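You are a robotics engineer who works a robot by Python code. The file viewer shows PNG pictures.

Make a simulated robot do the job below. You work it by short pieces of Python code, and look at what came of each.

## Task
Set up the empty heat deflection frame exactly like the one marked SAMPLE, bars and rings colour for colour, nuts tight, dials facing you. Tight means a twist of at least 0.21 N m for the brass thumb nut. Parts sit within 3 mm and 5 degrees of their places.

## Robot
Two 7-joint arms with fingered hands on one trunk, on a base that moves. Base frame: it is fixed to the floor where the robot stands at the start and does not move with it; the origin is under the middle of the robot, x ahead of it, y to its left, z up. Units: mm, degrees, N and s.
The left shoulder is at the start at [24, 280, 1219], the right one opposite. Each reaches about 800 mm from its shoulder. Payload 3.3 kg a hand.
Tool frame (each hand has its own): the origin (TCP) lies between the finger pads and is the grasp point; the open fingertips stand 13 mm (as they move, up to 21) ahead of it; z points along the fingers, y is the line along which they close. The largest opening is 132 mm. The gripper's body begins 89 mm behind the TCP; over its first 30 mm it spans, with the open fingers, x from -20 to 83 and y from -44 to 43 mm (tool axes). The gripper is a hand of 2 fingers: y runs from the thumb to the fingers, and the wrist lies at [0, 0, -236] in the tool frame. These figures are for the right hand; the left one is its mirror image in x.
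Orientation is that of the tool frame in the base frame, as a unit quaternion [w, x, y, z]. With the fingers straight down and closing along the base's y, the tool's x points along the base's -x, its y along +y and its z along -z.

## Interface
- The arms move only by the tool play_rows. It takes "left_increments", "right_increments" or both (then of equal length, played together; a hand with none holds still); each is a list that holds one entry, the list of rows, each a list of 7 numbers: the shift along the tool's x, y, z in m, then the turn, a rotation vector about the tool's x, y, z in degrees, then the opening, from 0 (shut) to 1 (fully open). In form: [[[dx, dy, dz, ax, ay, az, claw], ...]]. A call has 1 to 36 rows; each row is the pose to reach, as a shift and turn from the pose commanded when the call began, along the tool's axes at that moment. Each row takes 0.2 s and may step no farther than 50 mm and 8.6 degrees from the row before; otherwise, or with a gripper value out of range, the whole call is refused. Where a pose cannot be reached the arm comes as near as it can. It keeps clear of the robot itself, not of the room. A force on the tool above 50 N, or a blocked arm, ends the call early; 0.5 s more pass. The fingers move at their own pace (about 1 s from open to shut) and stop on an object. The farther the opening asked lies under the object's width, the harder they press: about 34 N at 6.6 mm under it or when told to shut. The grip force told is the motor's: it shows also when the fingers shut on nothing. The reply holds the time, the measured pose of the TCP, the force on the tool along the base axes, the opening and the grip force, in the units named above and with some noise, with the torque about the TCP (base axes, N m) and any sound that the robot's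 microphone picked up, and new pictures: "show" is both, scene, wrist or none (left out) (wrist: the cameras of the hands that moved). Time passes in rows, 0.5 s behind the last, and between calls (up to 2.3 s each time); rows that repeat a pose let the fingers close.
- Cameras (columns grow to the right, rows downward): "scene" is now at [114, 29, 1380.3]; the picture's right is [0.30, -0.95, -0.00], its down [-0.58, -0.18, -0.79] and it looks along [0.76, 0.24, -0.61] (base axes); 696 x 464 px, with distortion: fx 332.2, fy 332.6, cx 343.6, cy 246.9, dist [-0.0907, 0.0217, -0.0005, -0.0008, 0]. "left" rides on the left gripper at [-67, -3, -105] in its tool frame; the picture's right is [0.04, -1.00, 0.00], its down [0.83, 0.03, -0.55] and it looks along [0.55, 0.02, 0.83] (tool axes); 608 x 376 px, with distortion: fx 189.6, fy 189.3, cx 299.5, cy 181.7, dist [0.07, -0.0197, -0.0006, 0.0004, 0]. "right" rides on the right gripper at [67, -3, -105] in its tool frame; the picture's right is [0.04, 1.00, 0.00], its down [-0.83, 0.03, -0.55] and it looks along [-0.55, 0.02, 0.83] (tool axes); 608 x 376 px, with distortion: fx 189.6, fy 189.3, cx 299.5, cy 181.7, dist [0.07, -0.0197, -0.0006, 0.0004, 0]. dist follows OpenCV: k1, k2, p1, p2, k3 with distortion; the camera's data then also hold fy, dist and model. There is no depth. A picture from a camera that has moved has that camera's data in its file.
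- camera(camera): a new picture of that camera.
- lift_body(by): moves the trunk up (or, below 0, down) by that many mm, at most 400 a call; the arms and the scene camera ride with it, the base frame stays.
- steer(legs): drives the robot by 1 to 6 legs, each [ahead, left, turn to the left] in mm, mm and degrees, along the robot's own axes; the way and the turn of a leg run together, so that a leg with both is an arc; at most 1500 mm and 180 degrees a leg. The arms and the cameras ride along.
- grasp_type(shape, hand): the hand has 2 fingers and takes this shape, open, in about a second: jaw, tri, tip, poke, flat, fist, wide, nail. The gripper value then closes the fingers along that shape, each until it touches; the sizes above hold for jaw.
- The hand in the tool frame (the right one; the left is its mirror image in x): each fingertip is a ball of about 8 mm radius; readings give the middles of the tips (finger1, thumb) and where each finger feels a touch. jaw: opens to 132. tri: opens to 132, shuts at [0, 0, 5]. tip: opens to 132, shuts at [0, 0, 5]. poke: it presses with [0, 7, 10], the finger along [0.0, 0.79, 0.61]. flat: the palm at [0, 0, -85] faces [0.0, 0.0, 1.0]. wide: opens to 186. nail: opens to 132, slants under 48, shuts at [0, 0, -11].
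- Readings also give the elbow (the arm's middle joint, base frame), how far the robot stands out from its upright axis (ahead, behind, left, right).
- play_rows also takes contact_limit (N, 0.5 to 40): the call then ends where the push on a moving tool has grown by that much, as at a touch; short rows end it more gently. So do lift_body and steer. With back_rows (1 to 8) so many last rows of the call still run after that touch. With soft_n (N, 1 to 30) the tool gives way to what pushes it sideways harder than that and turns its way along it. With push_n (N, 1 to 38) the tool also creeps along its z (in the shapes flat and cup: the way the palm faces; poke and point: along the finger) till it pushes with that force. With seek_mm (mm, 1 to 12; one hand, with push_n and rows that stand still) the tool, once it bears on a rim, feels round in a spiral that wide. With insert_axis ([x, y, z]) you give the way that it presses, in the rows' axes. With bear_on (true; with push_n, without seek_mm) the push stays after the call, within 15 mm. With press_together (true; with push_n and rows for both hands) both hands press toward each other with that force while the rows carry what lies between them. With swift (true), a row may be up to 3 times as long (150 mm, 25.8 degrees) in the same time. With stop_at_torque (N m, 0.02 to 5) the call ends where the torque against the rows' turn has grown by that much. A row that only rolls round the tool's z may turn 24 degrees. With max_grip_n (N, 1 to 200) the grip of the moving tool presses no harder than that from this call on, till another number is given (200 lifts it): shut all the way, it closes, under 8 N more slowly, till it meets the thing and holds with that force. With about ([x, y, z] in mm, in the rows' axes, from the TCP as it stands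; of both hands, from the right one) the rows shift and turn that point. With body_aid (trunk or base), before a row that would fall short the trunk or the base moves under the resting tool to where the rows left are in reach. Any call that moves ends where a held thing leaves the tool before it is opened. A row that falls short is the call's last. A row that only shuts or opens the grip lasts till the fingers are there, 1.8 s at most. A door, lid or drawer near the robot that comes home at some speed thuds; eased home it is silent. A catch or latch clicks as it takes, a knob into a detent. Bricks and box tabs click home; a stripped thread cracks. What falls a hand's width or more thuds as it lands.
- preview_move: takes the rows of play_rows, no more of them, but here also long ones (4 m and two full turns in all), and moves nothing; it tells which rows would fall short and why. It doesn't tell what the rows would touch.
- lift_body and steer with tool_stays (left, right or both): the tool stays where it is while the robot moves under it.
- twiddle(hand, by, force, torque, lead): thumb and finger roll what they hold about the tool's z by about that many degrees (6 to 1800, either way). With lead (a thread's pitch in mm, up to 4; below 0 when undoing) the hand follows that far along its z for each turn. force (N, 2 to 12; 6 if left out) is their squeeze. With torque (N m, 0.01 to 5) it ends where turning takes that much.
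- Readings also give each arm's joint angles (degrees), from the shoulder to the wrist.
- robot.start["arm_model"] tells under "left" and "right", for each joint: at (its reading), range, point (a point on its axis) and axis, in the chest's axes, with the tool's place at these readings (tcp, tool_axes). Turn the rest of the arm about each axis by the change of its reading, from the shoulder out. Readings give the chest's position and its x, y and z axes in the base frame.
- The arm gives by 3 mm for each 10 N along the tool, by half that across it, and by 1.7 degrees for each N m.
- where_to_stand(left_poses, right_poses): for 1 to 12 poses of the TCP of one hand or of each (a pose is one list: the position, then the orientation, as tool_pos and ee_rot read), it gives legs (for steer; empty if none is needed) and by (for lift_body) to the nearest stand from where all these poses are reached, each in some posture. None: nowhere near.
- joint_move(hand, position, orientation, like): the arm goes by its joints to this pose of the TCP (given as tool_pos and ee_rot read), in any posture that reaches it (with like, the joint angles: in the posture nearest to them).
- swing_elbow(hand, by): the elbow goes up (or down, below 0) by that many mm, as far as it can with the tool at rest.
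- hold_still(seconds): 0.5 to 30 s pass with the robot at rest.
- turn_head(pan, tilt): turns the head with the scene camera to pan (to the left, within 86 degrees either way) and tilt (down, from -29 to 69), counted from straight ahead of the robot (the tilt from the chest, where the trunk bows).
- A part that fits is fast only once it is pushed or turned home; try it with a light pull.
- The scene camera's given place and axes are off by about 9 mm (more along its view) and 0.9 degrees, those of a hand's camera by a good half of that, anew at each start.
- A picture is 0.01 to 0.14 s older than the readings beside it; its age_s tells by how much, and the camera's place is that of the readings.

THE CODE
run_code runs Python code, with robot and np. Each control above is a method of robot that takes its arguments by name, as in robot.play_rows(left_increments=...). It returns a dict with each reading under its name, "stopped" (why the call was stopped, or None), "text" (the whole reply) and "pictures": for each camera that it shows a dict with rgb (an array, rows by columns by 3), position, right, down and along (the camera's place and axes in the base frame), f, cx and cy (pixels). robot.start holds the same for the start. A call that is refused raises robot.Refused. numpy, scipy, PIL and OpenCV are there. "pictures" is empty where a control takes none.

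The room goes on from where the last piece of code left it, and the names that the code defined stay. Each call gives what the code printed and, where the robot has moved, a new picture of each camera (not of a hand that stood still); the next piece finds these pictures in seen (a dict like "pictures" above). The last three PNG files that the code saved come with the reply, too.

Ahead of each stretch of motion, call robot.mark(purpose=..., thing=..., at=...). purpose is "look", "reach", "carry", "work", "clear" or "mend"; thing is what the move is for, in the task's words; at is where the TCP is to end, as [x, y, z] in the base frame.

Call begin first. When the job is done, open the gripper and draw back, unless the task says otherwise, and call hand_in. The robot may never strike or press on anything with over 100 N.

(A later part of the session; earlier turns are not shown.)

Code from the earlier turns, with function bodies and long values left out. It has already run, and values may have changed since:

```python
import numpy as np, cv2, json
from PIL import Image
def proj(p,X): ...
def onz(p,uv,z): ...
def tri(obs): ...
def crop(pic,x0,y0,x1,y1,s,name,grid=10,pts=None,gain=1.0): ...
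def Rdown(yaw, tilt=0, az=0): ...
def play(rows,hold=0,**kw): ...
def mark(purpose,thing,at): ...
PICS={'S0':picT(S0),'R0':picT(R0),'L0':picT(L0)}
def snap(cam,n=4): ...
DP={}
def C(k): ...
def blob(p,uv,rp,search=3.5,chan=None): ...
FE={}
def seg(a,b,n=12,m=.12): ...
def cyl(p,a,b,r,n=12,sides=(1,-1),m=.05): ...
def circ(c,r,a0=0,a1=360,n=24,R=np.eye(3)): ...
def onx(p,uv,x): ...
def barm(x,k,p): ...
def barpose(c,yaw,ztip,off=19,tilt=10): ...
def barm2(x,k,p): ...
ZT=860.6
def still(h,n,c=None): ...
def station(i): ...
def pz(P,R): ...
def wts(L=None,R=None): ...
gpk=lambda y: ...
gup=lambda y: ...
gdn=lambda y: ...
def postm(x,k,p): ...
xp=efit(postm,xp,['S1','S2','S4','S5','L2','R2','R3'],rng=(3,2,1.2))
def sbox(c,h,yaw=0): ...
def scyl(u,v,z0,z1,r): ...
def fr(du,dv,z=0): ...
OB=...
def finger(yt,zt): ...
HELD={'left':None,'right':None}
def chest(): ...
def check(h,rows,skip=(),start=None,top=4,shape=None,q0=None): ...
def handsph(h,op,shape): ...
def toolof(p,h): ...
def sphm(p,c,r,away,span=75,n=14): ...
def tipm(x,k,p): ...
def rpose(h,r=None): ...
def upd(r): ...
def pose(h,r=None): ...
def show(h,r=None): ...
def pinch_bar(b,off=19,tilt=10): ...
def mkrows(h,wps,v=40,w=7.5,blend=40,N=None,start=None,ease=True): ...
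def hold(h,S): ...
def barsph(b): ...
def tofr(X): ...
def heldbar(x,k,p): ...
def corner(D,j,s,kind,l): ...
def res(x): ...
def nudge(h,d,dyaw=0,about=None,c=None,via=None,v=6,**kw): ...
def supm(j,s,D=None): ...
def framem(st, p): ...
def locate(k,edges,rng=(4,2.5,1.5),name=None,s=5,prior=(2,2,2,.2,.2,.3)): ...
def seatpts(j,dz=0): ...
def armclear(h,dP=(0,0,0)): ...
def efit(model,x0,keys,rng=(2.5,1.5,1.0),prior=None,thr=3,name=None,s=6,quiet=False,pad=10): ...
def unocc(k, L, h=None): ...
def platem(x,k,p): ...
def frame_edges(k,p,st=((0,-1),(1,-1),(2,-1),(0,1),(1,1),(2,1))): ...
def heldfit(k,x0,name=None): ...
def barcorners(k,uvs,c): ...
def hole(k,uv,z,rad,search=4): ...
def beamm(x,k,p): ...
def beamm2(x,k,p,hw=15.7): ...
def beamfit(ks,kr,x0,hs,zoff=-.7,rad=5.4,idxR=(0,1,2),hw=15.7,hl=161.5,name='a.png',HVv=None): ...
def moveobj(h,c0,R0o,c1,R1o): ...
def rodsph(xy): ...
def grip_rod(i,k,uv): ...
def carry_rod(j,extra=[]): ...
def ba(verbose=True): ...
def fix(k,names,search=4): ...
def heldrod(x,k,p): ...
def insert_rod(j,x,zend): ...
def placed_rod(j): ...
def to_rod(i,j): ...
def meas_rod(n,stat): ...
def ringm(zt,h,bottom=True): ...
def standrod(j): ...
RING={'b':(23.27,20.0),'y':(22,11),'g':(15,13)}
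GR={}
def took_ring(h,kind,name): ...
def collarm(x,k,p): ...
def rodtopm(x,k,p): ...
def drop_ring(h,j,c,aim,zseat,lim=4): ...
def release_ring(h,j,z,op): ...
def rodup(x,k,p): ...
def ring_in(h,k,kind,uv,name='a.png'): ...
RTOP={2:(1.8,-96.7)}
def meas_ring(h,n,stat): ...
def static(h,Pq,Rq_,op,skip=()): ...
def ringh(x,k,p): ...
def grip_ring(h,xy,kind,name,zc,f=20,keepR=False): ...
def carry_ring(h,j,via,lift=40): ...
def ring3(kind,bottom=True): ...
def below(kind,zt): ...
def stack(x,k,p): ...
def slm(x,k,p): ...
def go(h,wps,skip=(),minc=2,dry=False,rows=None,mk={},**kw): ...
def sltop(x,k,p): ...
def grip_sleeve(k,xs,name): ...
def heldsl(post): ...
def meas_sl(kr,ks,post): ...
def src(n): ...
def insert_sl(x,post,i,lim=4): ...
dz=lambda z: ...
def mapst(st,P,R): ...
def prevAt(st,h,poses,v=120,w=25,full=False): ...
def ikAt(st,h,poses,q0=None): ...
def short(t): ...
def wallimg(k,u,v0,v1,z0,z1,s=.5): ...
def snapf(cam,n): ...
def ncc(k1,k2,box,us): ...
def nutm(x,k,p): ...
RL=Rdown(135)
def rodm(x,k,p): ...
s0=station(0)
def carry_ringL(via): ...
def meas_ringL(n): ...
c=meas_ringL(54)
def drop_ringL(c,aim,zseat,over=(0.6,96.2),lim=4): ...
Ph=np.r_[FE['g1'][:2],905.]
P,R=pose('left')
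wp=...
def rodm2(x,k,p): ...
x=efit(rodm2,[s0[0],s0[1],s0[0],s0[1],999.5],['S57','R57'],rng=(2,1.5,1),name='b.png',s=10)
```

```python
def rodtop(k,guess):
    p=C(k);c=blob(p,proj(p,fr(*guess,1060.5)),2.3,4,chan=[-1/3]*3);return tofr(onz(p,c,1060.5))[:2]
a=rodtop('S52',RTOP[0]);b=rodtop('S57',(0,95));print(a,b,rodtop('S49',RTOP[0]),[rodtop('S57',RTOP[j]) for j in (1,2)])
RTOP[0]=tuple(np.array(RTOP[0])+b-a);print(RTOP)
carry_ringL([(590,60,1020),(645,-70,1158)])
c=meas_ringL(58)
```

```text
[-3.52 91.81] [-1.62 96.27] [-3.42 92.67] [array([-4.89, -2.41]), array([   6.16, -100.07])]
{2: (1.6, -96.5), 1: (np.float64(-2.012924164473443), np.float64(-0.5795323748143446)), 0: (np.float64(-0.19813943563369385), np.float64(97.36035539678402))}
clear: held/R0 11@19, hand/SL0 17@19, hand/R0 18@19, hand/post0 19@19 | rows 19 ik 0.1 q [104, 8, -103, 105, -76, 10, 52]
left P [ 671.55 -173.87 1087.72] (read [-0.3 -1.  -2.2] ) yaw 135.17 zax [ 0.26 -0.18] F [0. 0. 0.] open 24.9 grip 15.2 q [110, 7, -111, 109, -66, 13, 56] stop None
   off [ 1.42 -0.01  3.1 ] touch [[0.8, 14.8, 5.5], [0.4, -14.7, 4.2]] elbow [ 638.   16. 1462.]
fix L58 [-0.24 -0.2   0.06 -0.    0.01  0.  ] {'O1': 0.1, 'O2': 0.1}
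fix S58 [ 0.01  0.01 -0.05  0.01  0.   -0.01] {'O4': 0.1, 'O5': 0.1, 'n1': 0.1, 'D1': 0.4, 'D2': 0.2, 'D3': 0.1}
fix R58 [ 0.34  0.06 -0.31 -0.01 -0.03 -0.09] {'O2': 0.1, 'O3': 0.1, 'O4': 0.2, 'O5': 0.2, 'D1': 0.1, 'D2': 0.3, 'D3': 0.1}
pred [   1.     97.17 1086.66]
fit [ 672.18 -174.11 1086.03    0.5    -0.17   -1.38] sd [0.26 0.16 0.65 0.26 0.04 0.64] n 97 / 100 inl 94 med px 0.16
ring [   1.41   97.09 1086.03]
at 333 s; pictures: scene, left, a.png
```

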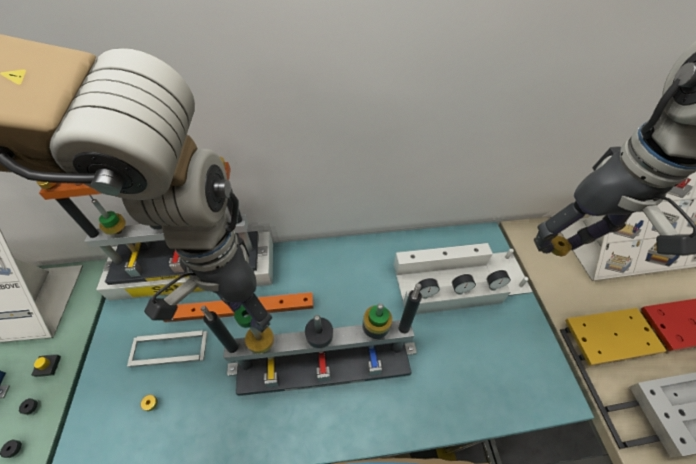

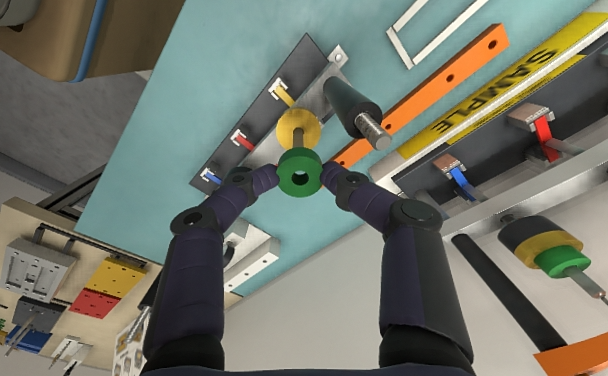

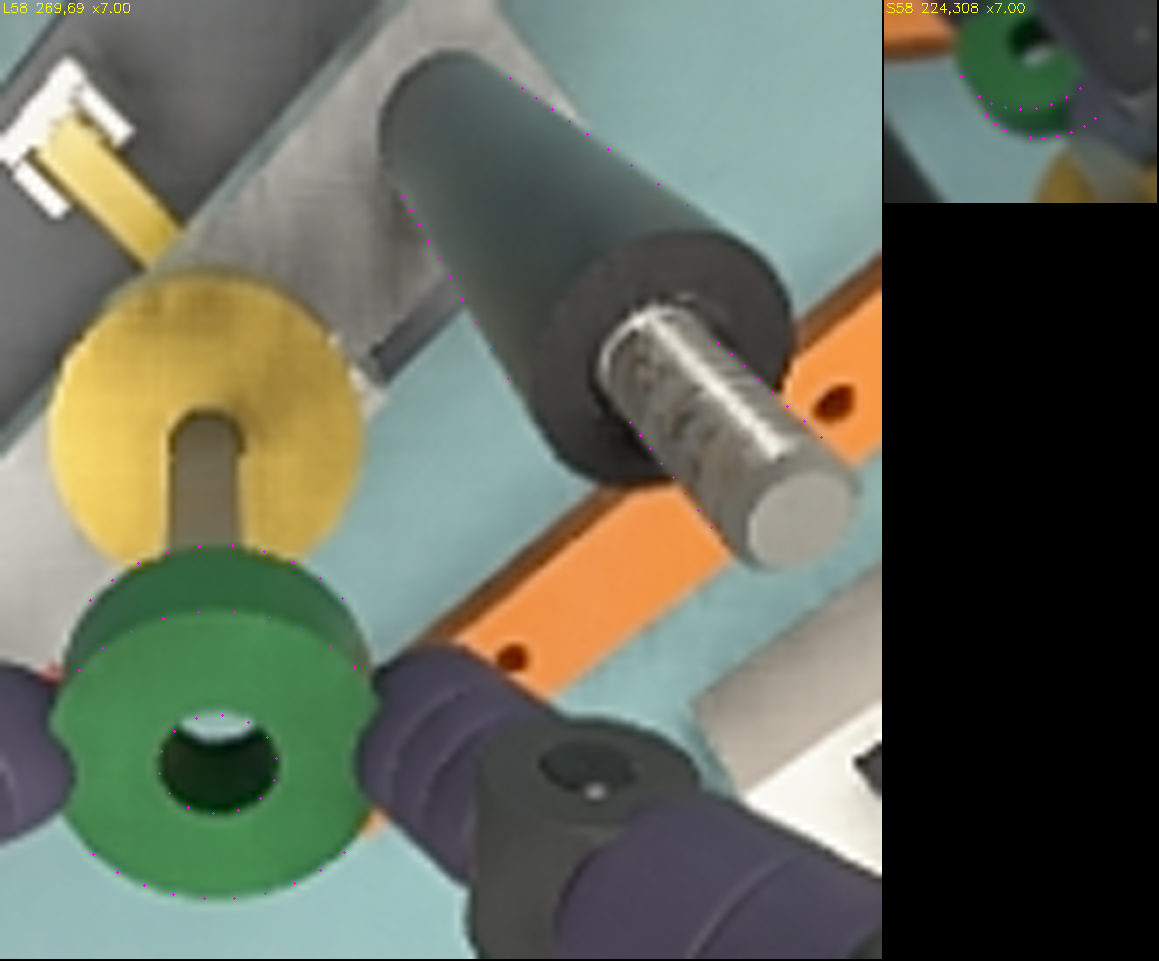

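```python
r,z=drop_ringL(c,(-0.1,97.1),999.7,over=(0,95.6))
```

```text
clear: hand/R0 7@7, hand/post0 10@20, hand/SL0 12@20, held/SL0 24@3 | rows 20 ik 0.1 q [100, 4, -117, 103, -62, 4, 52]
left P [ 669.96 -176.59 1015.47] (read [-0.  -0.5 -1.4] ) yaw 135.19 zax [ 0.34 -0.28] F [0.27 1.31 1.6 ] open 25.5 grip 15.4 q [102, 4, -117, 105, -62, 4, 54] stop stopped in row 20 (left hand): the force on the tool changed by as much as was asked; the commanded pose now lies on the row's line, as far along as the tool got
   off [-0.15 -1.06  2.58] touch [[-0.5, 14.7, 5.0], [-0.1, -14.9, 4.6]] elbow [ 648.    3. 1417.]
ring bottom now 999.7786815961185 [0.02, 0.03, -0.02]
at 338 s; pictures: scene, left
```

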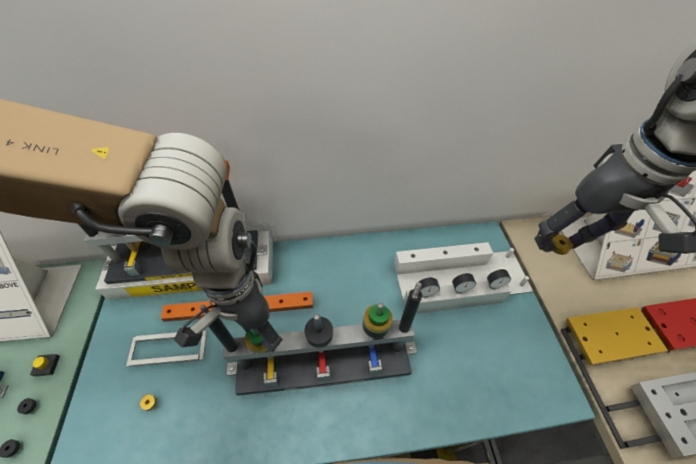

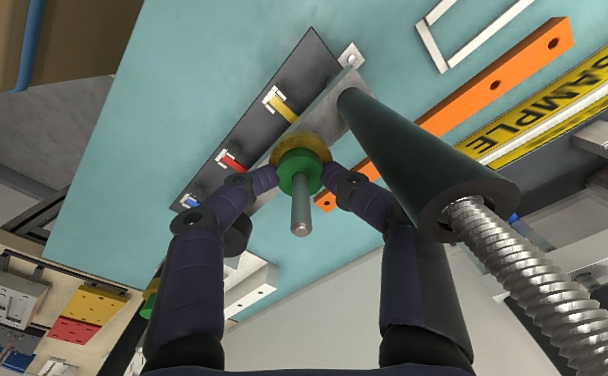

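```python
PICS['L59']=snap('left')
def rodm3(zlo):
    def m(x,k,p):
        a=np.r_[x[0],x[1],1060.5];b=np.r_[x[2],x[3],988.5];f=lambda z:b+(a-b)*(z-988.5)/72;az=np.degrees(np.arctan2(*(p['position']-a)[1::-1]))
        return cyl(p,f(zlo+3),f(x[4]-4),4.75,10)+[circ(f(x[4]),3.2,n=10)]
    return m
for j,zlo,g,nm in ((1,1009,(-3,-1.5),'a.png'),(2,1034,(5,-99),'b.png')):
    s=station(j);t=fr(*g,0)
    print(j,[tri([(C(k),blob(C(k),proj(C(k),fr(*g,1060.5)),2.3,5,chan=[-1/3]*3)) for k in ('S57','S49','R49')])])
    x=efit(rodm3(zlo),[t[0],t[1],s[0],s[1],1060.5],['S57','S49','R49','R57'],rng=(2.5,1.5,1),prior=[5,5,1.5,1.5,5],name=nm,s=10);print(tofr([*x[:2],0]),tofr([*x[2:4],0]))
```

```text
1 [(array([ 663.95, -272.38, 1062.09]), [[-0.8, -0.5], [-0.0, -0.6], [0.1, -1.5]])]
fit [ 664.97 -272.84  667.82 -273.47 1058.87] sd [0.19 0.25 0.37 0.64 0.45] n 91 / 120 inl 78 med px 0.24
[-3.74 -1.77  0.  ] [-0.88 -2.34  0.  ]
2 [(array([ 671.01, -370.2 , 1062.04]), [[-0.4, 0.7], [0.7, -0.2], [-0.3, 0.5]])]
fit [ 670.55 -370.51  667.61 -368.3  1059.59] sd [0.18 0.26 0.74 0.96 0.36] n 99 / 120 inl 87 med px 0.26
[  3.87 -99.3    0.  ] [  0.88 -97.15   0.  ]
at 338 s; pictures: a.png, b.png
```

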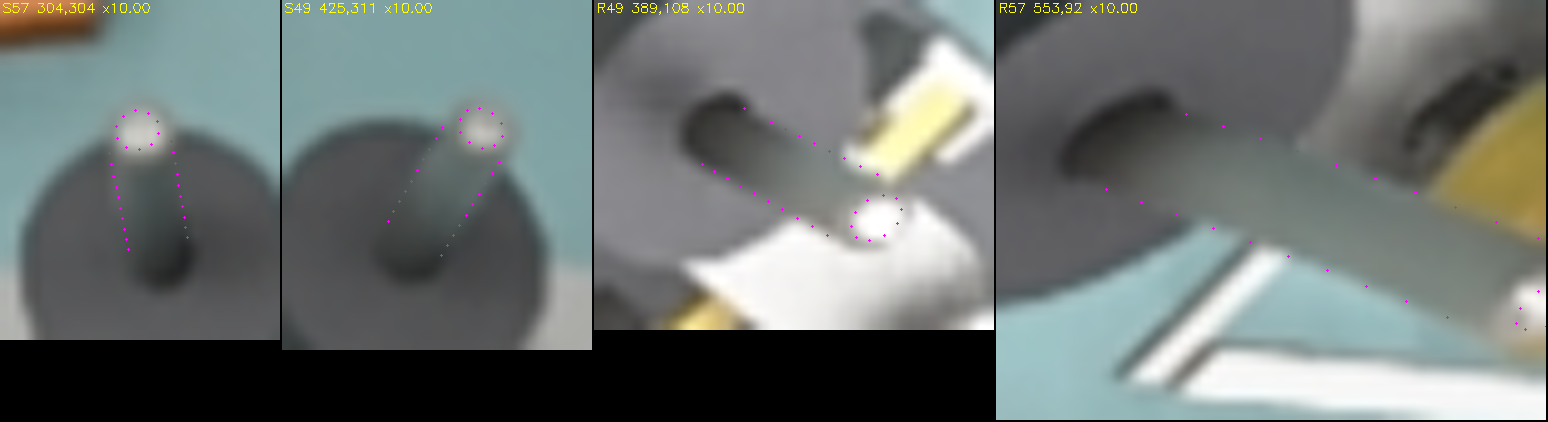

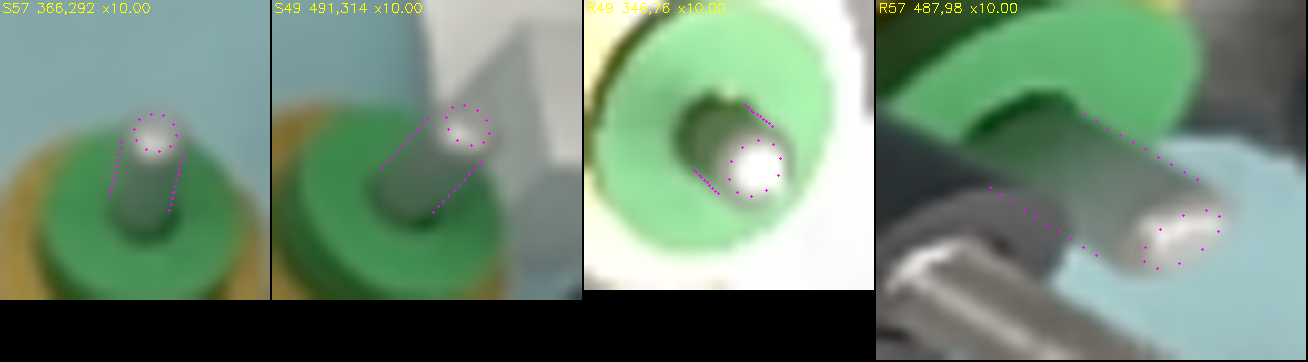

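```python
RTOP[1]=(-4.0,-1.6);RTOP[2]=(4.0,-99.3)
for j in (1,2):OB['R%d'%j]=scyl(*fr(*RTOP[j],0)[:2],900,1060.5,5)
OB['K0_999']=scyl(*station(0)[:2],999.5,1013.5,16)
P,R=pose('left');sv=HELD['left'];HELD['left']=None
for t1,t2 in ((0,15),(10,20),(15,25)):
    R1=Rdown(89,t1,-91);R2=Rdown(89,t2,-91);G1=fr(*RTOP[1],1050)-R1@[0,0,4.6];G2=fr(*RTOP[2],1050)-R2@[0,0,4.6]
    wp=[(P+[0,0,20],R,40/132,15),(P+[0,0,75],R,36/132,35),(G1+[0,0,38],R1,28/132,35),(G1,R1,28/132,15),(G1+[0,0,38],R1,28/132,25),(G2+[0,0,38],R2,28/132,35),(G2,R2,28/132,15)]
    print(t1,t2,go('left',wp,mk=dict(blend=15),skip=['K0_999','K0_988'],dry=True))
HELD['left']=sv
```

```text
clear: hand/R0 -4@1, hand/K2_1020 8@20, hand/R2 9@19, hand/R1 9@12 | rows 20 ik 0.1 q [104, -17, -114, 81, -49, 15, 12]
0 15 False
clear: hand/R0 -4@1, hand/K2_1020 8@20, hand/R2 9@19, hand/R1 9@12 | rows 20 ik 0.2 q [102, -11, -113, 86, -46, 10, 10]
10 20 False
clear: hand/R0 -4@1, hand/K2_1020 8@20, hand/R2 9@19, hand/R1 9@12 | rows 20 ik 0.1 q [99, -6, -112, 90, -42, 6, 9]
15 25 False
at 338 s; pictures: scene
```

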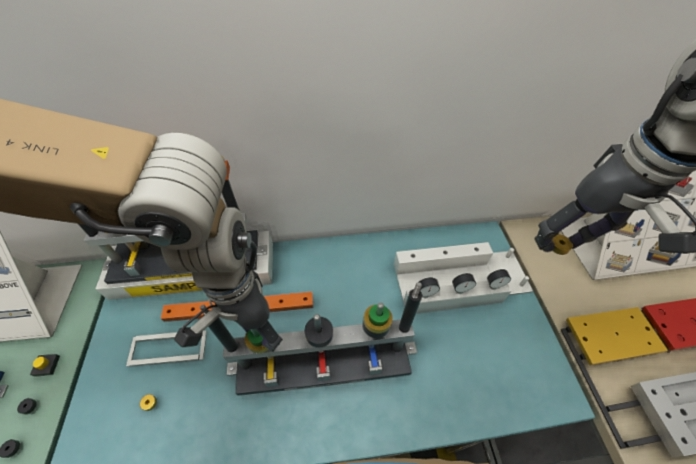

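```python
mark('clear','green ring',pose('left')[0]+[0,0,75])
r=play(still('left',2,40/132));HELD['left']=None
P,R=pose('left');R1=Rdown(89,12,-91);G1=fr(*RTOP[1],1050)-R1@[0,0,4.6]
mark('mend','middle rod',G1)
wp=[(P+[0,0,20],R,40/132,15),(P+[0,0,75],R,36/132,35),(G1+[0,0,38],R1,28/132,35),(G1,R1,28/132,12)]
r=go('left',wp,mk=dict(blend=15),skip=['K0_999','K0_988'],hold=1)
PICS['L60']=snap('left');PICS['S60']=snap('scene');P,R=pose('left');print(tofr(P+R@[0,0,4.6]))
```

```text
left P [ 669.57 -173.83 1014.81] (read [-0.7  0.2 -1.5] ) yaw 135.3 zax [ 0.31 -0.11] F [-0.76  0.98 -0.2 ] open 41.6 grip 0.1 q [102, 5, -117, 105, -62, 4, 54] stop None
clear: hand/R1 9@13, hand/post0 9@1, hand/SL0 11@1, hand/R0 14@3 | rows 14 ik 0.2 q [106, -1, -114, 101, -51, 9, 12]
left P [ 664.06 -272.3  1054.27] (read [ 0.9  0.6 -1.6] ) yaw 89.0 zax [ -0.52 -12.1 ] F [ 0.68  0.86 -0.2 ] open 27.7 grip 0.1 q [106, 0, -113, 102, -52, 8, 12] stop None
   off [-0.68 -0.59 -0.23] touch None elbow [ 644.  -19. 1434.]
[  -4.69   -2.22 1049.78]
at 343 s; pictures: scene, left
```

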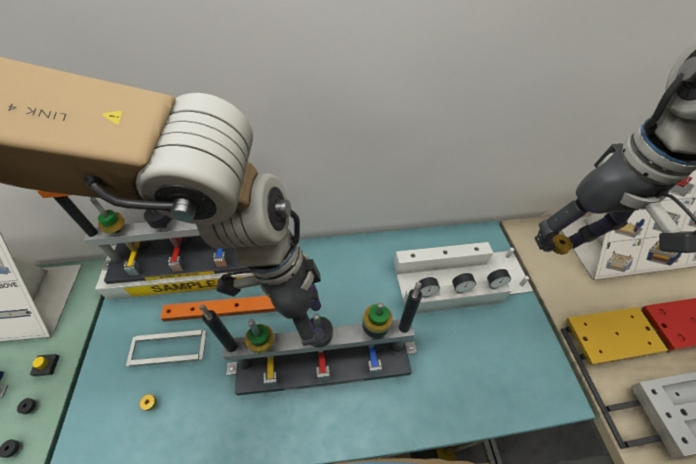

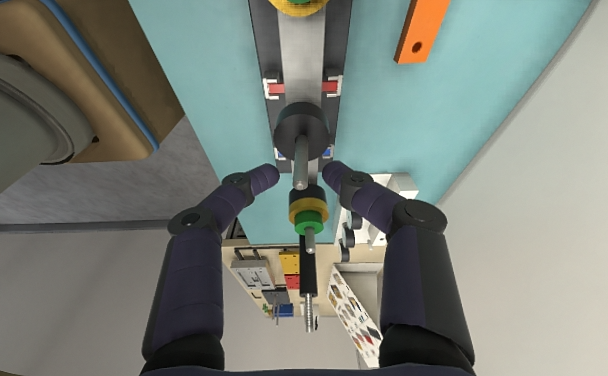

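```python
HC={0:(0,95.3),1:(-0.18,0.28),2:(-0.1,-95.03)}
def rodfit(j,n,zlo,nm='a.png',feat=('O5','D1','D2','D3')):
    kl,ks,kr='L%d'%n,'S%d'%n,'R%d'%n
    PICS[kl]=snap('left');PICS[ks]=snap('scene');PICS[kr]=snap('right');fix(ks,['O5','n1','D1','D2','D3']);fix(kr,['O3','O4','O5','D1','D2','D3'])
    P,R=pose('left');t=P+R@[0,0,4.6];s=fr(*HC[j],0)
    def m(x,k,p):
        a=np.r_[x[0],x[1],1060.5];b=np.r_[x[2],x[3],961];f=lambda z:b+(a-b)*(z-961)/99.5;az=np.degrees(np.arctan2(*(p['position']-a)[1::-1]))
        L=cyl(p,f(zlo+4),f(x[4]-19),4.75,8)+[circ(f(x[4]-2),4.75,az+105,az+255,8)]
        if k[0]=='L':
            L+=cyl(p,f(x[4]-8),f(x[4]-3),4.75,3)+cyl(p,(*xp[2:4],1088),(*xp[2:4],1112),3.8,8)+[seg(fr(du,a_,971.3),fr(du,b_,971.3),8) for du in (15.7,-15.7) for a_,b_ in [(HC[j][1]+35,HC[j][1]+62)]]
            return [(X-x[5:8],T) for X,T in L]
        return L
    x=efit(m,[t[0],t[1],s[0],s[1],t[2]+10.5,0,0,0],[kl,ks,kr],rng=(2.5,1.5,1),prior=[3,3,.5,.5,2,1,1,1],name=nm,s=8);e=tofr([*x[:2],0])[:2]-HC[j];print('top minus axis',e,'z',x[4],'tcp',tofr(t));return x,e
r=play(still('left',2,0),max_grip_n=14);print(r.get('left_touch'))
P,R=pose('left');t=P+R@[0,0,4.6];tc=r['left_touch'];print(tofr(t))
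d=fr(*HC[1],0)-fr(tofr(t)[0],-1.5,0);print(d)
r=go('left',[(P+[0,0,3.5]+d*.3,R,0),(P+[0,0,4]+d,R,0)],mk=dict(v=2.5,w=1,blend=1),skip=['R1','K1_988'],hold=2);print(r.get('left_mean force'))
x,e=rodfit(1,61,1013)
```

```text
left P [ 664.18 -272.09 1054.08] (read [ 0.8  0.6 -1.6] ) yaw 89.02 zax [ -0.49 -12.1 ] F [-0.25 -0.31 -0.3 ] open 6.8 grip 6.5 q [106, 0, -113, 102, -52, 8, 12] stop None
[[1.4, 5.4, 4.6], [1.2, -5.2, 4.8]]
[  -4.57   -2.01 1049.58]
[4.43 1.69 0.  ]
clear: hand/post0 43@1, hand/C1 54@1, hand/SL0 61@1, hand/K2_1008 69@1 | rows 4 ik 0.0 q [106, 0, -114, 100, -52, 10, 10]
left P [ 667.89 -271.37 1057.61] (read [ 0.9  0.8 -1.5] ) yaw 89.01 zax [ -0.48 -12.06] F [-0.73 -0.44 -3.8 ] open 5.2 grip 13.9 q [106, 0, -113, 101, -52, 9, 11] stop None
   off [-0.72 -0.97 -0.46] touch [[0.5, 4.5, 5.0], [0.4, -4.0, 4.8]] elbow [ 643.  -17. 1434.]
[0.0, -0.74, -3.7]
fix S61 [ 0.01  0.02 -0.05  0.01  0.   -0.01] {'n1': 0.2, 'D1': 0.3, 'D2': 0.1, 'D3': 0.0}
fix R61 [ 0.31 -0.   -0.32 -0.   -0.03 -0.1 ] {'O3': 0.1, 'O4': 0.2, 'O5': 0.3, 'D1': 0.1, 'D2': 0.3, 'D3': 0.1}
fit [ 668.6  -275.11  669.02 -271.05 1061.      0.54   -0.1    -1.27] sd [0.14 0.36 0.34 0.48 0.51 0.08 0.73 0.61] n 95 / 110 inl 83 med px 0.19
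top minus axis [ 0.11 -4.24] z 1061.0009872341157 tcp [  -0.88   -1.21 1053.12]
at 346 s; pictures: scene, left, a.png
```

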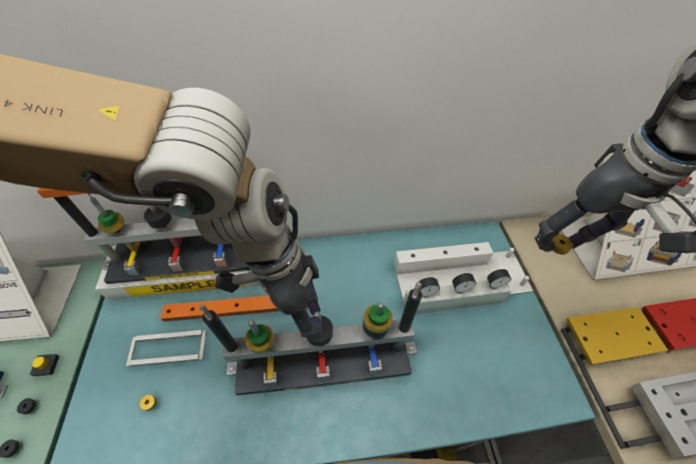

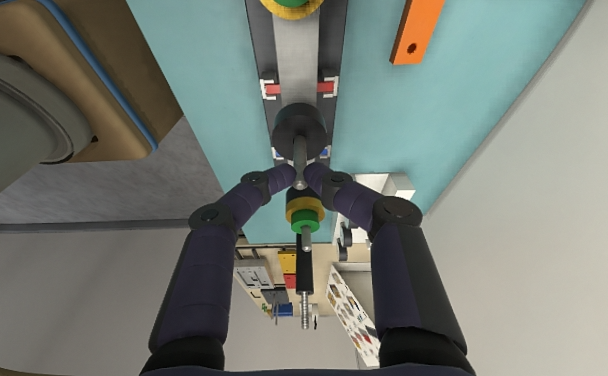

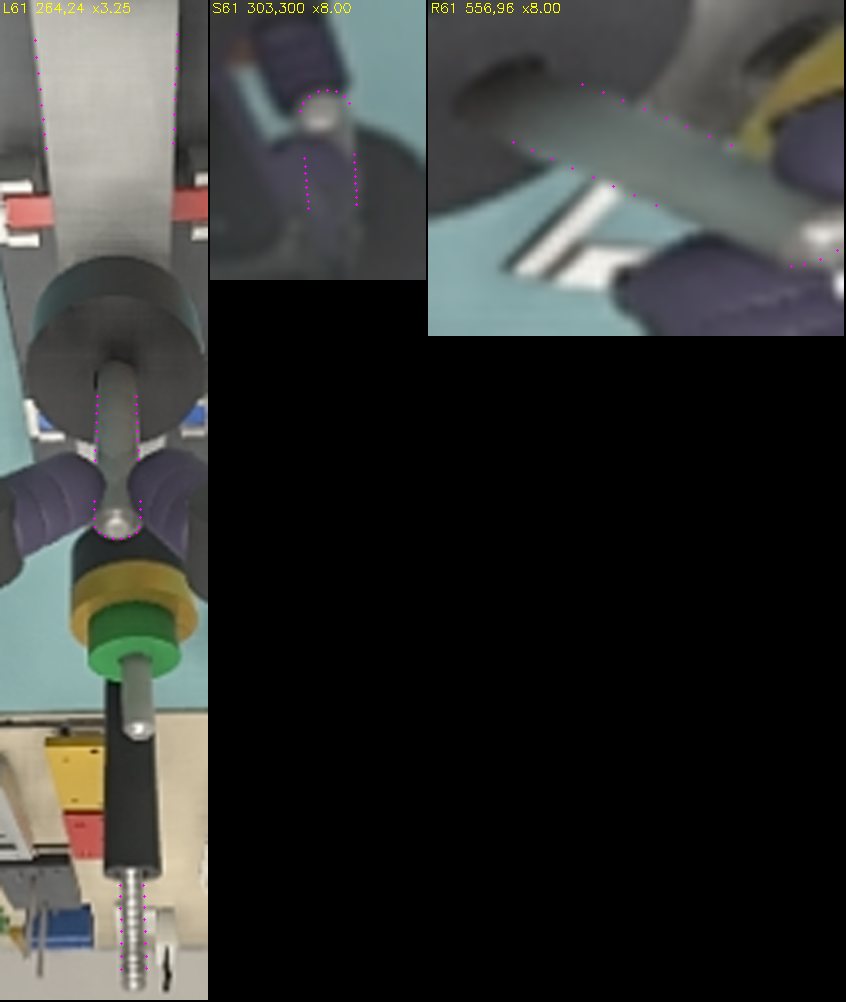

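```python
for k,z in (('S57',1060.5),('S60',1060.5),('S61',1063)):
    if k not in DP:fix(k,['O5','n1','D1','D2','D3'])
    p=C(k);c=blob(p,proj(p,fr(-2,-2,z)),2.3,5,chan=[-1/3]*3);print(k,c,tofr(onz(p,c,z)))
ims=[]
for k in ('S57','S60','S61'):
    p=C(k);uv=proj(p,np.array([fr(*HC[1],z) for z in (1063,1008.5)]+[fr(HC[1][0],HC[1][1]+s_*23.27,1008.5) for s_ in (1,-1)]));crop(p,298,300,338,350,12,'t.png',pts=uv,gain=1.4);ims.append(np.array(Image.open('t.png')))
Image.fromarray(np.hstack(ims)).save('a.png')
```

```text
S57 [317.63 316.75] [  -4.89   -2.41 1060.5 ]
fix S60 [ 0.01  0.02 -0.04  0.01  0.   -0.  ] {'n1': 0.2, 'D1': 0.4, 'D2': 0.1, 'D3': 0.1}
S60 [316.13 316.5 ] [  -5.32   -2.42 1060.5 ]
S61 [317.64 313.73] [  -2.2   -4.9 1063. ]
at 346 s; pictures: t.png, a.png
```

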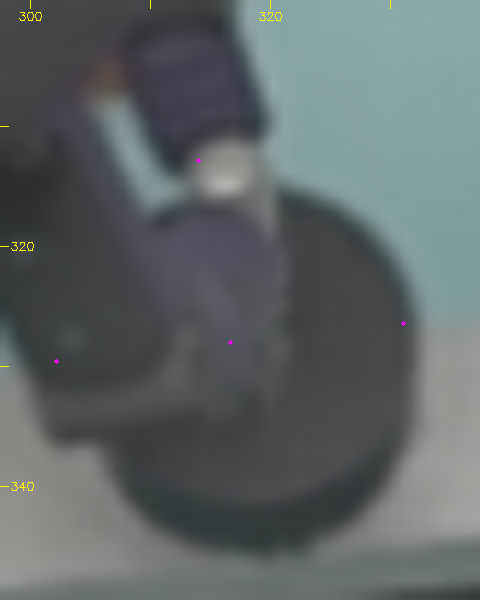

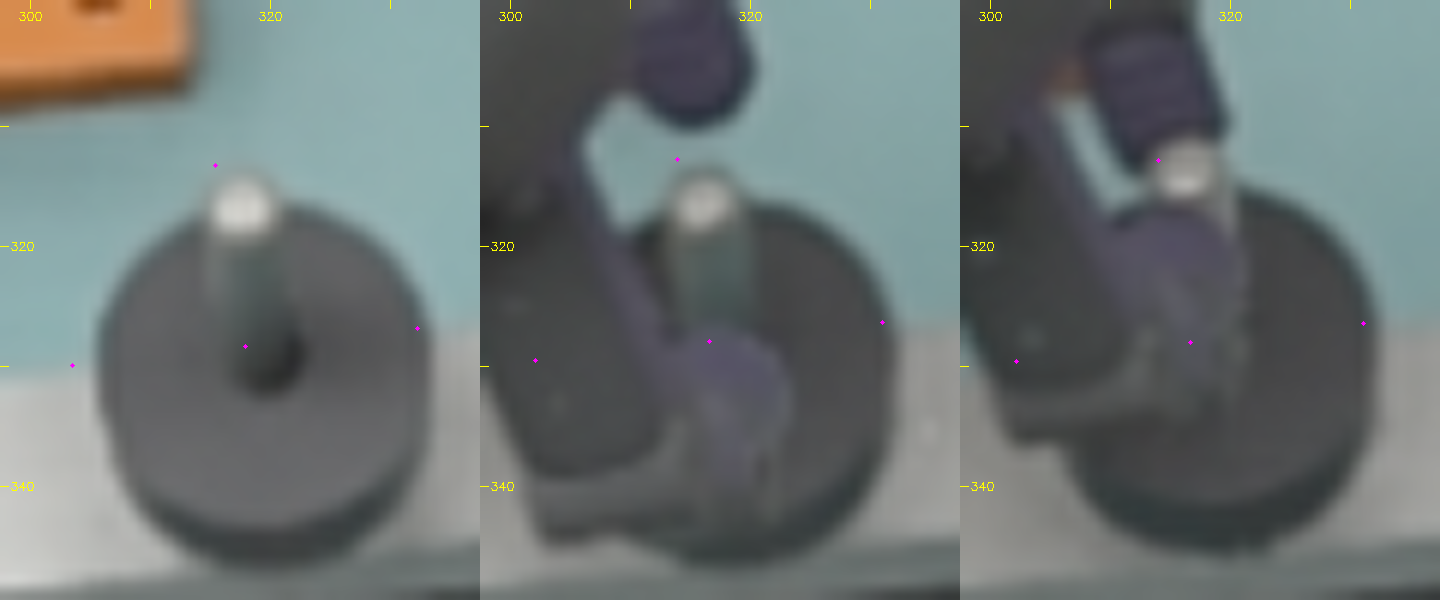

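```python
P,R=pose('left');d=np.array([0.1,2.9,0])
r=go('left',[(P+d,R,0),(P+d+[0,0,-3.8],R,0)],mk=dict(v=2,w=1,blend=.5),skip=['R1','K1_988'],hold=2);print(r.get('left_mean force'))
x,e=rodfit(1,62,1013)
p=C('S62');uv=proj(p,np.array([fr(*HC[1],z) for z in (1060.5,1008.5)]+[fr(HC[1][0],HC[1][1]+s_*23.27,1008.5) for s_ in (1,-1)]));crop(p,298,300,338,350,12,'t.png',pts=uv,gain=1.4)
```

```text
clear: hand/post0 40@5, hand/C1 54@5, hand/SL0 59@5, hand/gray 69@5 | rows 5 ik 0.0 q [105, 0, -114, 100, -52, 9, 10]
left P [ 669.71 -268.18 1057.14] (read [-0.2  0.6 -2.1] ) yaw 89.15 zax [ -0.6  -12.07] F [ 0.11 -0.34  1.3 ] open 5.9 grip 13.9 q [106, 0, -113, 101, -52, 9, 11] stop None
   off [1.73 0.3  3.32] touch [[0.7, 4.5, 4.4], [1.5, -3.8, 4.6]] elbow [ 646.  -13. 1436.]
[-0.17, -0.6, 1.24]
fix S62 [-0.    0.01 -0.03  0.01  0.01 -0.01] {'n1': 0.1, 'D1': 0.4, 'D2': 0.1, 'D3': 0.1}
fix R62 [ 0.28 -0.01 -0.25  0.   -0.03 -0.1 ] {'O3': 0.1, 'O4': 0.2, 'O5': 0.3, 'D1': 0.1, 'D2': 0.3, 'D3': 0.1}
fit [ 669.37 -271.92  668.72 -271.11 1060.67   -0.46    0.19   -1.59] sd [0.15 0.3  0.38 0.46 0.5  0.1  0.75 0.67] n 94 / 110 inl 73 med px 0.26
top minus axis [ 0.81 -1.03] z 1060.6683964032188 tcp [   0.87    2.03 1052.64]
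at 348 s; pictures: scene, left, a.png, t.png
```

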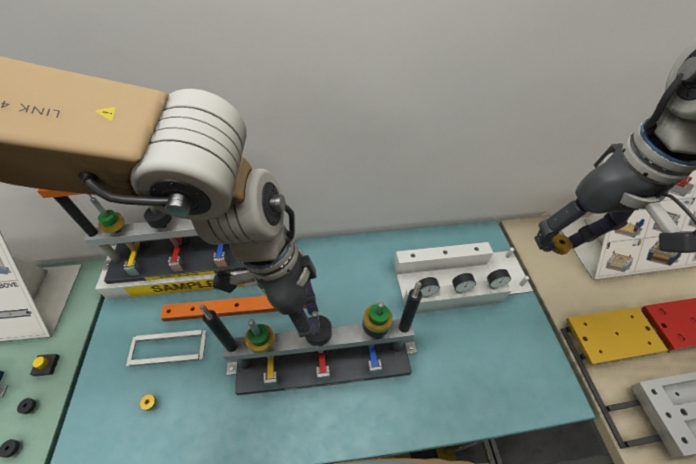

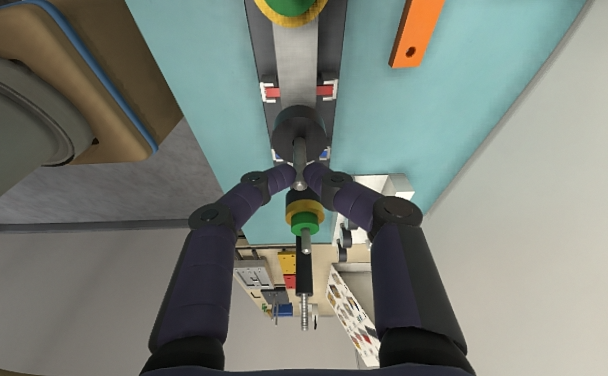

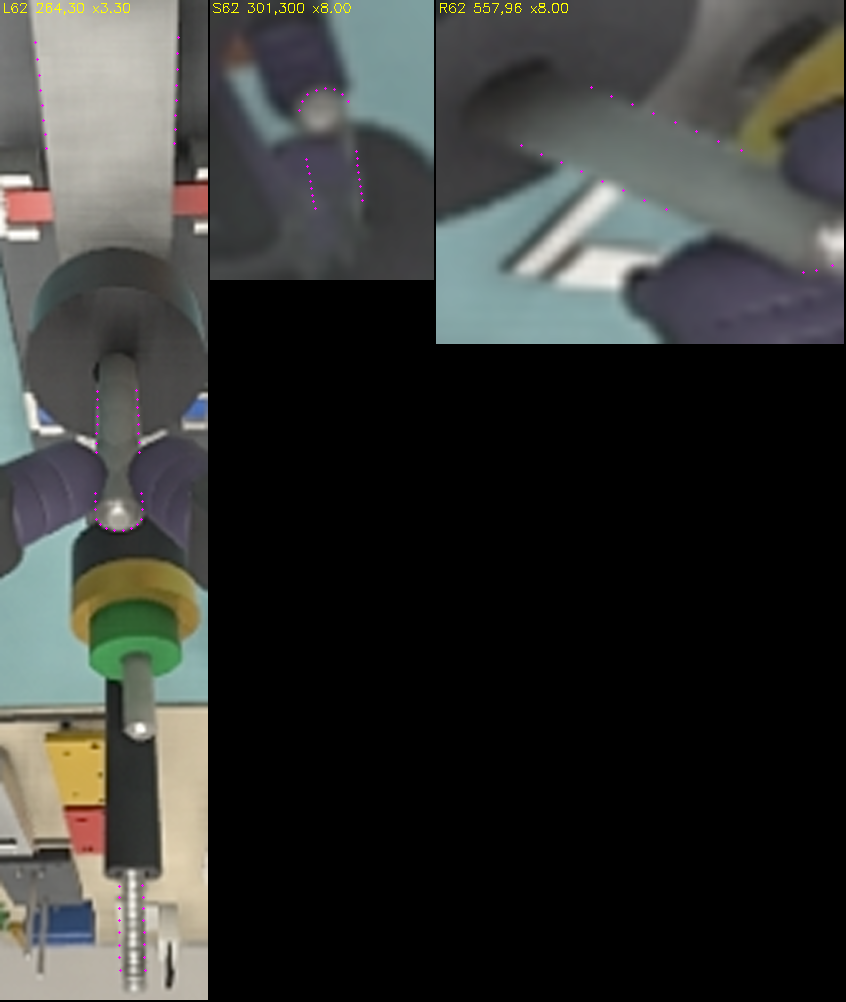

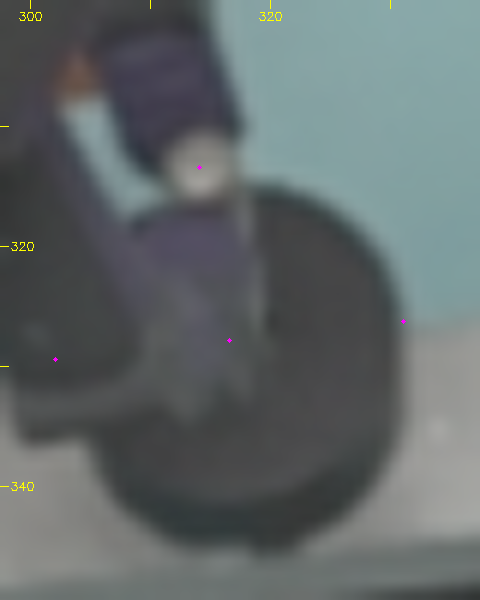

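```python
r=play(still('left',2,26/132));OB['R1']=scyl(*fr(*HC[1],0)[:2],900,1060.5,5)
P,R=pose('left');R2=Rdown(89,20,-91);G2=fr(4.2,-98.6,1051)-R2@[0,0,4.6]
mark('mend','right rod',G2)
r=go('left',[(P+[0,0,30],R,26/132,20),(G2+[0,0,34],R2,26/132,30),(G2,R2,26/132,12)],mk=dict(blend=12),hold=1)
PICS['L63']=snap('left');PICS['S63']=snap('scene');P,R=pose('left');print(tofr(P+R@[0,0,4.6]));fix('S63',['O5','O4','n1','D1','D2','D3'])
p=C('S63');uv=proj(p,np.array([fr(*HC[j],1060.5) for j in range(3)]));crop(p,230,280,410,360,8,'t.png',pts=uv,gain=1.4)
```

```text
left P [ 669.4  -268.03 1057.2 ] (read [-0.2  0.6 -2.1] ) yaw 89.13 zax [ -0.6  -12.04] F [-0.19  0.4   1.  ] open 26.6 grip 0.0 q [106, 0, -113, 101, -52, 9, 11] stop None
clear: hand/R1 7@1, hand/R2 8@8, hand/K2_1020 9@9, hand/K2_1008 24@9 | rows 9 ik 0.2 q [101, -11, -112, 86, -47, 10, 10]
left P [ 669.61 -367.44 1051.36] (read [ 1.1 -1.9  0. ] ) yaw 88.81 zax [ -0.24 -19.48] F [-0.5   0.01 -0.2 ] open 26.7 grip 0.1 q [100, -11, -110, 86, -48, 8, 10] stop None
   off [-1.31  0.8  -3.96] touch None elbow [ 639.  -72. 1408.]
[   2.88  -97.82 1047.04]
fix S63 [ 0.01  0.01 -0.03  0.   -0.   -0.01] {'O5': 0.0, 'O4': 0.2, 'n1': 0.2, 'D1': 0.5, 'D2': 0.1, 'D3': 0.1}
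at 352 s; pictures: scene, left, t.png
```

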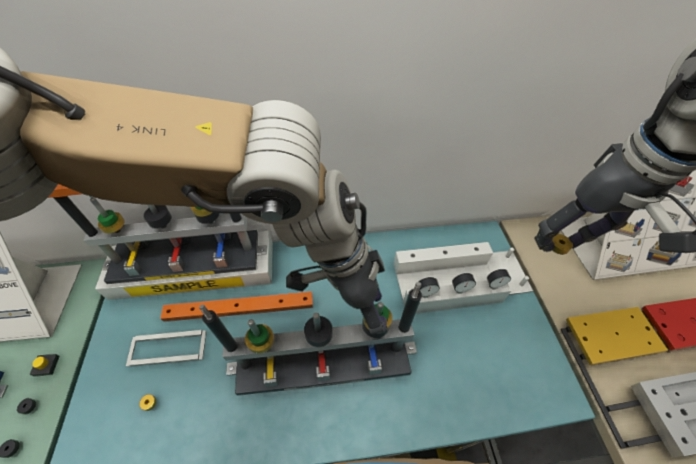

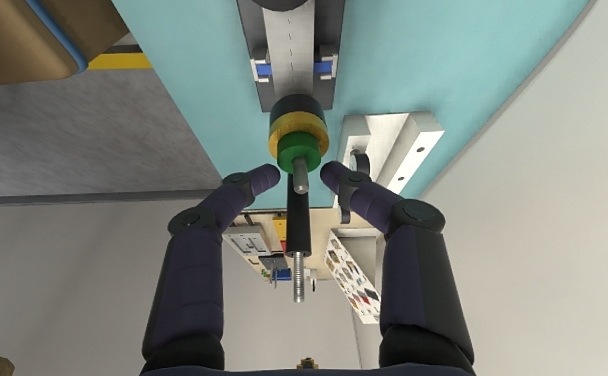

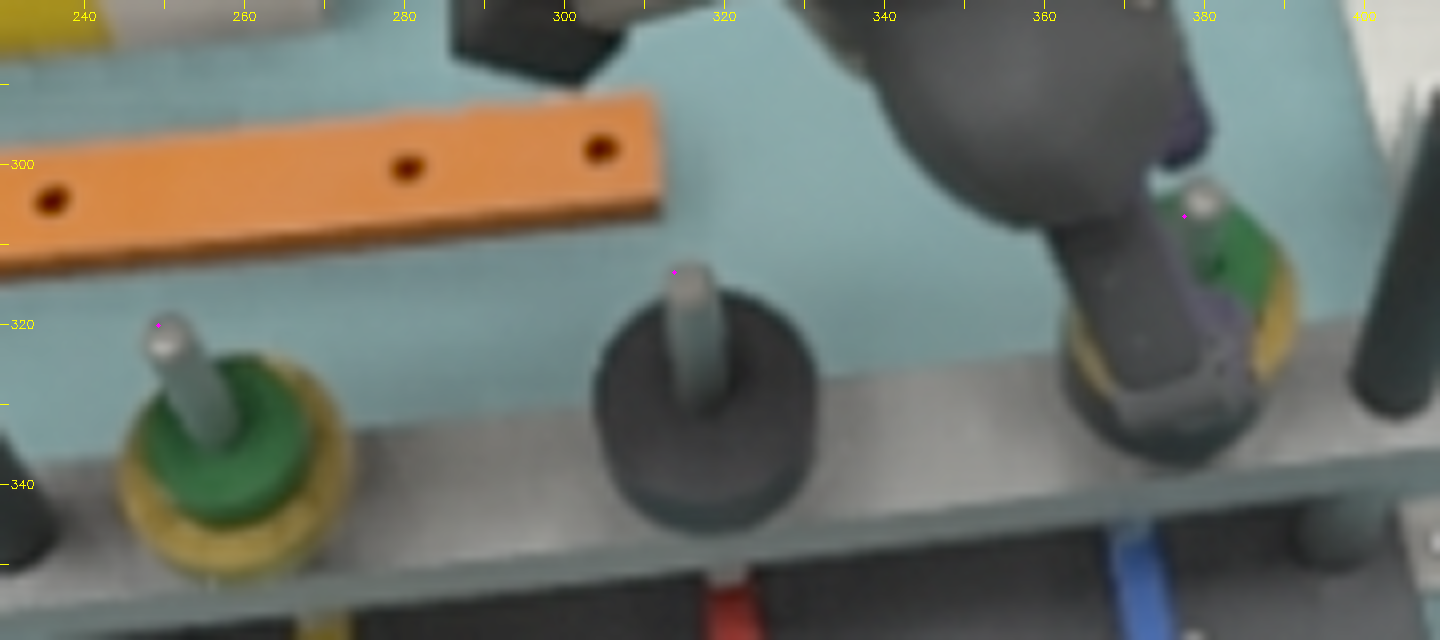

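```python
r=play(still('left',2,0),max_grip_n=18);print(r.get('left_touch'))
P,R=pose('left');t=P+R@[0,0,4.6];print(tofr(t))
d=fr(*HC[2],0)-fr(tofr(t)[0]+.5,-98.6,0);print(d)
r=go('left',[(P+[0,0,4]+d*.3,R,0),(P+[0,0,4.8]+d,R,0)],mk=dict(v=2.5,w=1,blend=1),skip=['R2','K2_988','K2_1008','K2_1020'],hold=2);print(r.get('left_mean force'))
x,e=rodfit(2,64,1033)
p=C('S64');uv=proj(p,np.array([fr(*HC[2],z) for z in (1062.5,)]));crop(p,355,290,400,345,12,'t.png',pts=uv,gain=1.4)
```

```text
left P [ 669.63 -367.17 1051.27] (read [ 1.1 -2.   0.1] ) yaw 88.8 zax [ -0.21 -19.49] F [-0.03 -0.36 -0.5 ] open 6.7 grip 17.5 q [100, -11, -110, 87, -48, 8, 10] stop None
[[1.1, 6.3, 4.9], [1.0, -4.1, 4.0]]
[   2.9   -97.55 1046.95]
[-3.42  3.64  0.  ]
clear: hand/SL1 32@1, hand/post1 37@1, hand/C2 52@1, hand/R1 55@1 | rows 5 ik 0.0 q [101, -10, -110, 88, -48, 8, 10]
left P [ 668.12 -365.5  1055.98] (read [-0.4  1.2 -2.2] ) yaw 88.88 zax [ -0.28 -19.48] F [-0.32  0.89 -5.7 ] open 6.5 grip 17.8 q [101, -10, -110, 88, -49, 8, 10] stop None
   off [ 1.91 -1.97 -0.1 ] touch [[1.1, 6.1, 4.6], [0.7, -3.6, 3.7]] elbow [ 639.  -68. 1410.]
[0.13, -0.02, -6.15]
fix S64 [ 0.01  0.01 -0.04  0.01  0.   -0.01] {'O5': 0.0, 'n1': 0.2, 'D1': 0.4, 'D2': 0.1, 'D3': 0.0}
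fix R64 [ 0.3  -0.02 -0.32  0.   -0.03 -0.09] {'O4': 0.3, 'O5': 0.1, 'D1': 0.0, 'D2': 0.3, 'D3': 0.1}
fit [ 667.78 -366.94  666.75 -366.11 1061.8    -0.54    0.1    -1.01] sd [0.15 0.36 0.45 0.49 0.41 0.07 0.79 0.53] n 85 / 110 inl 62 med px 0.26
top minus axis [ 1.13 -0.75] z 1061.7950718072784 tcp [   1.34  -95.91 1051.65]
at 355 s; pictures: scene, left, a.png, t.png
```

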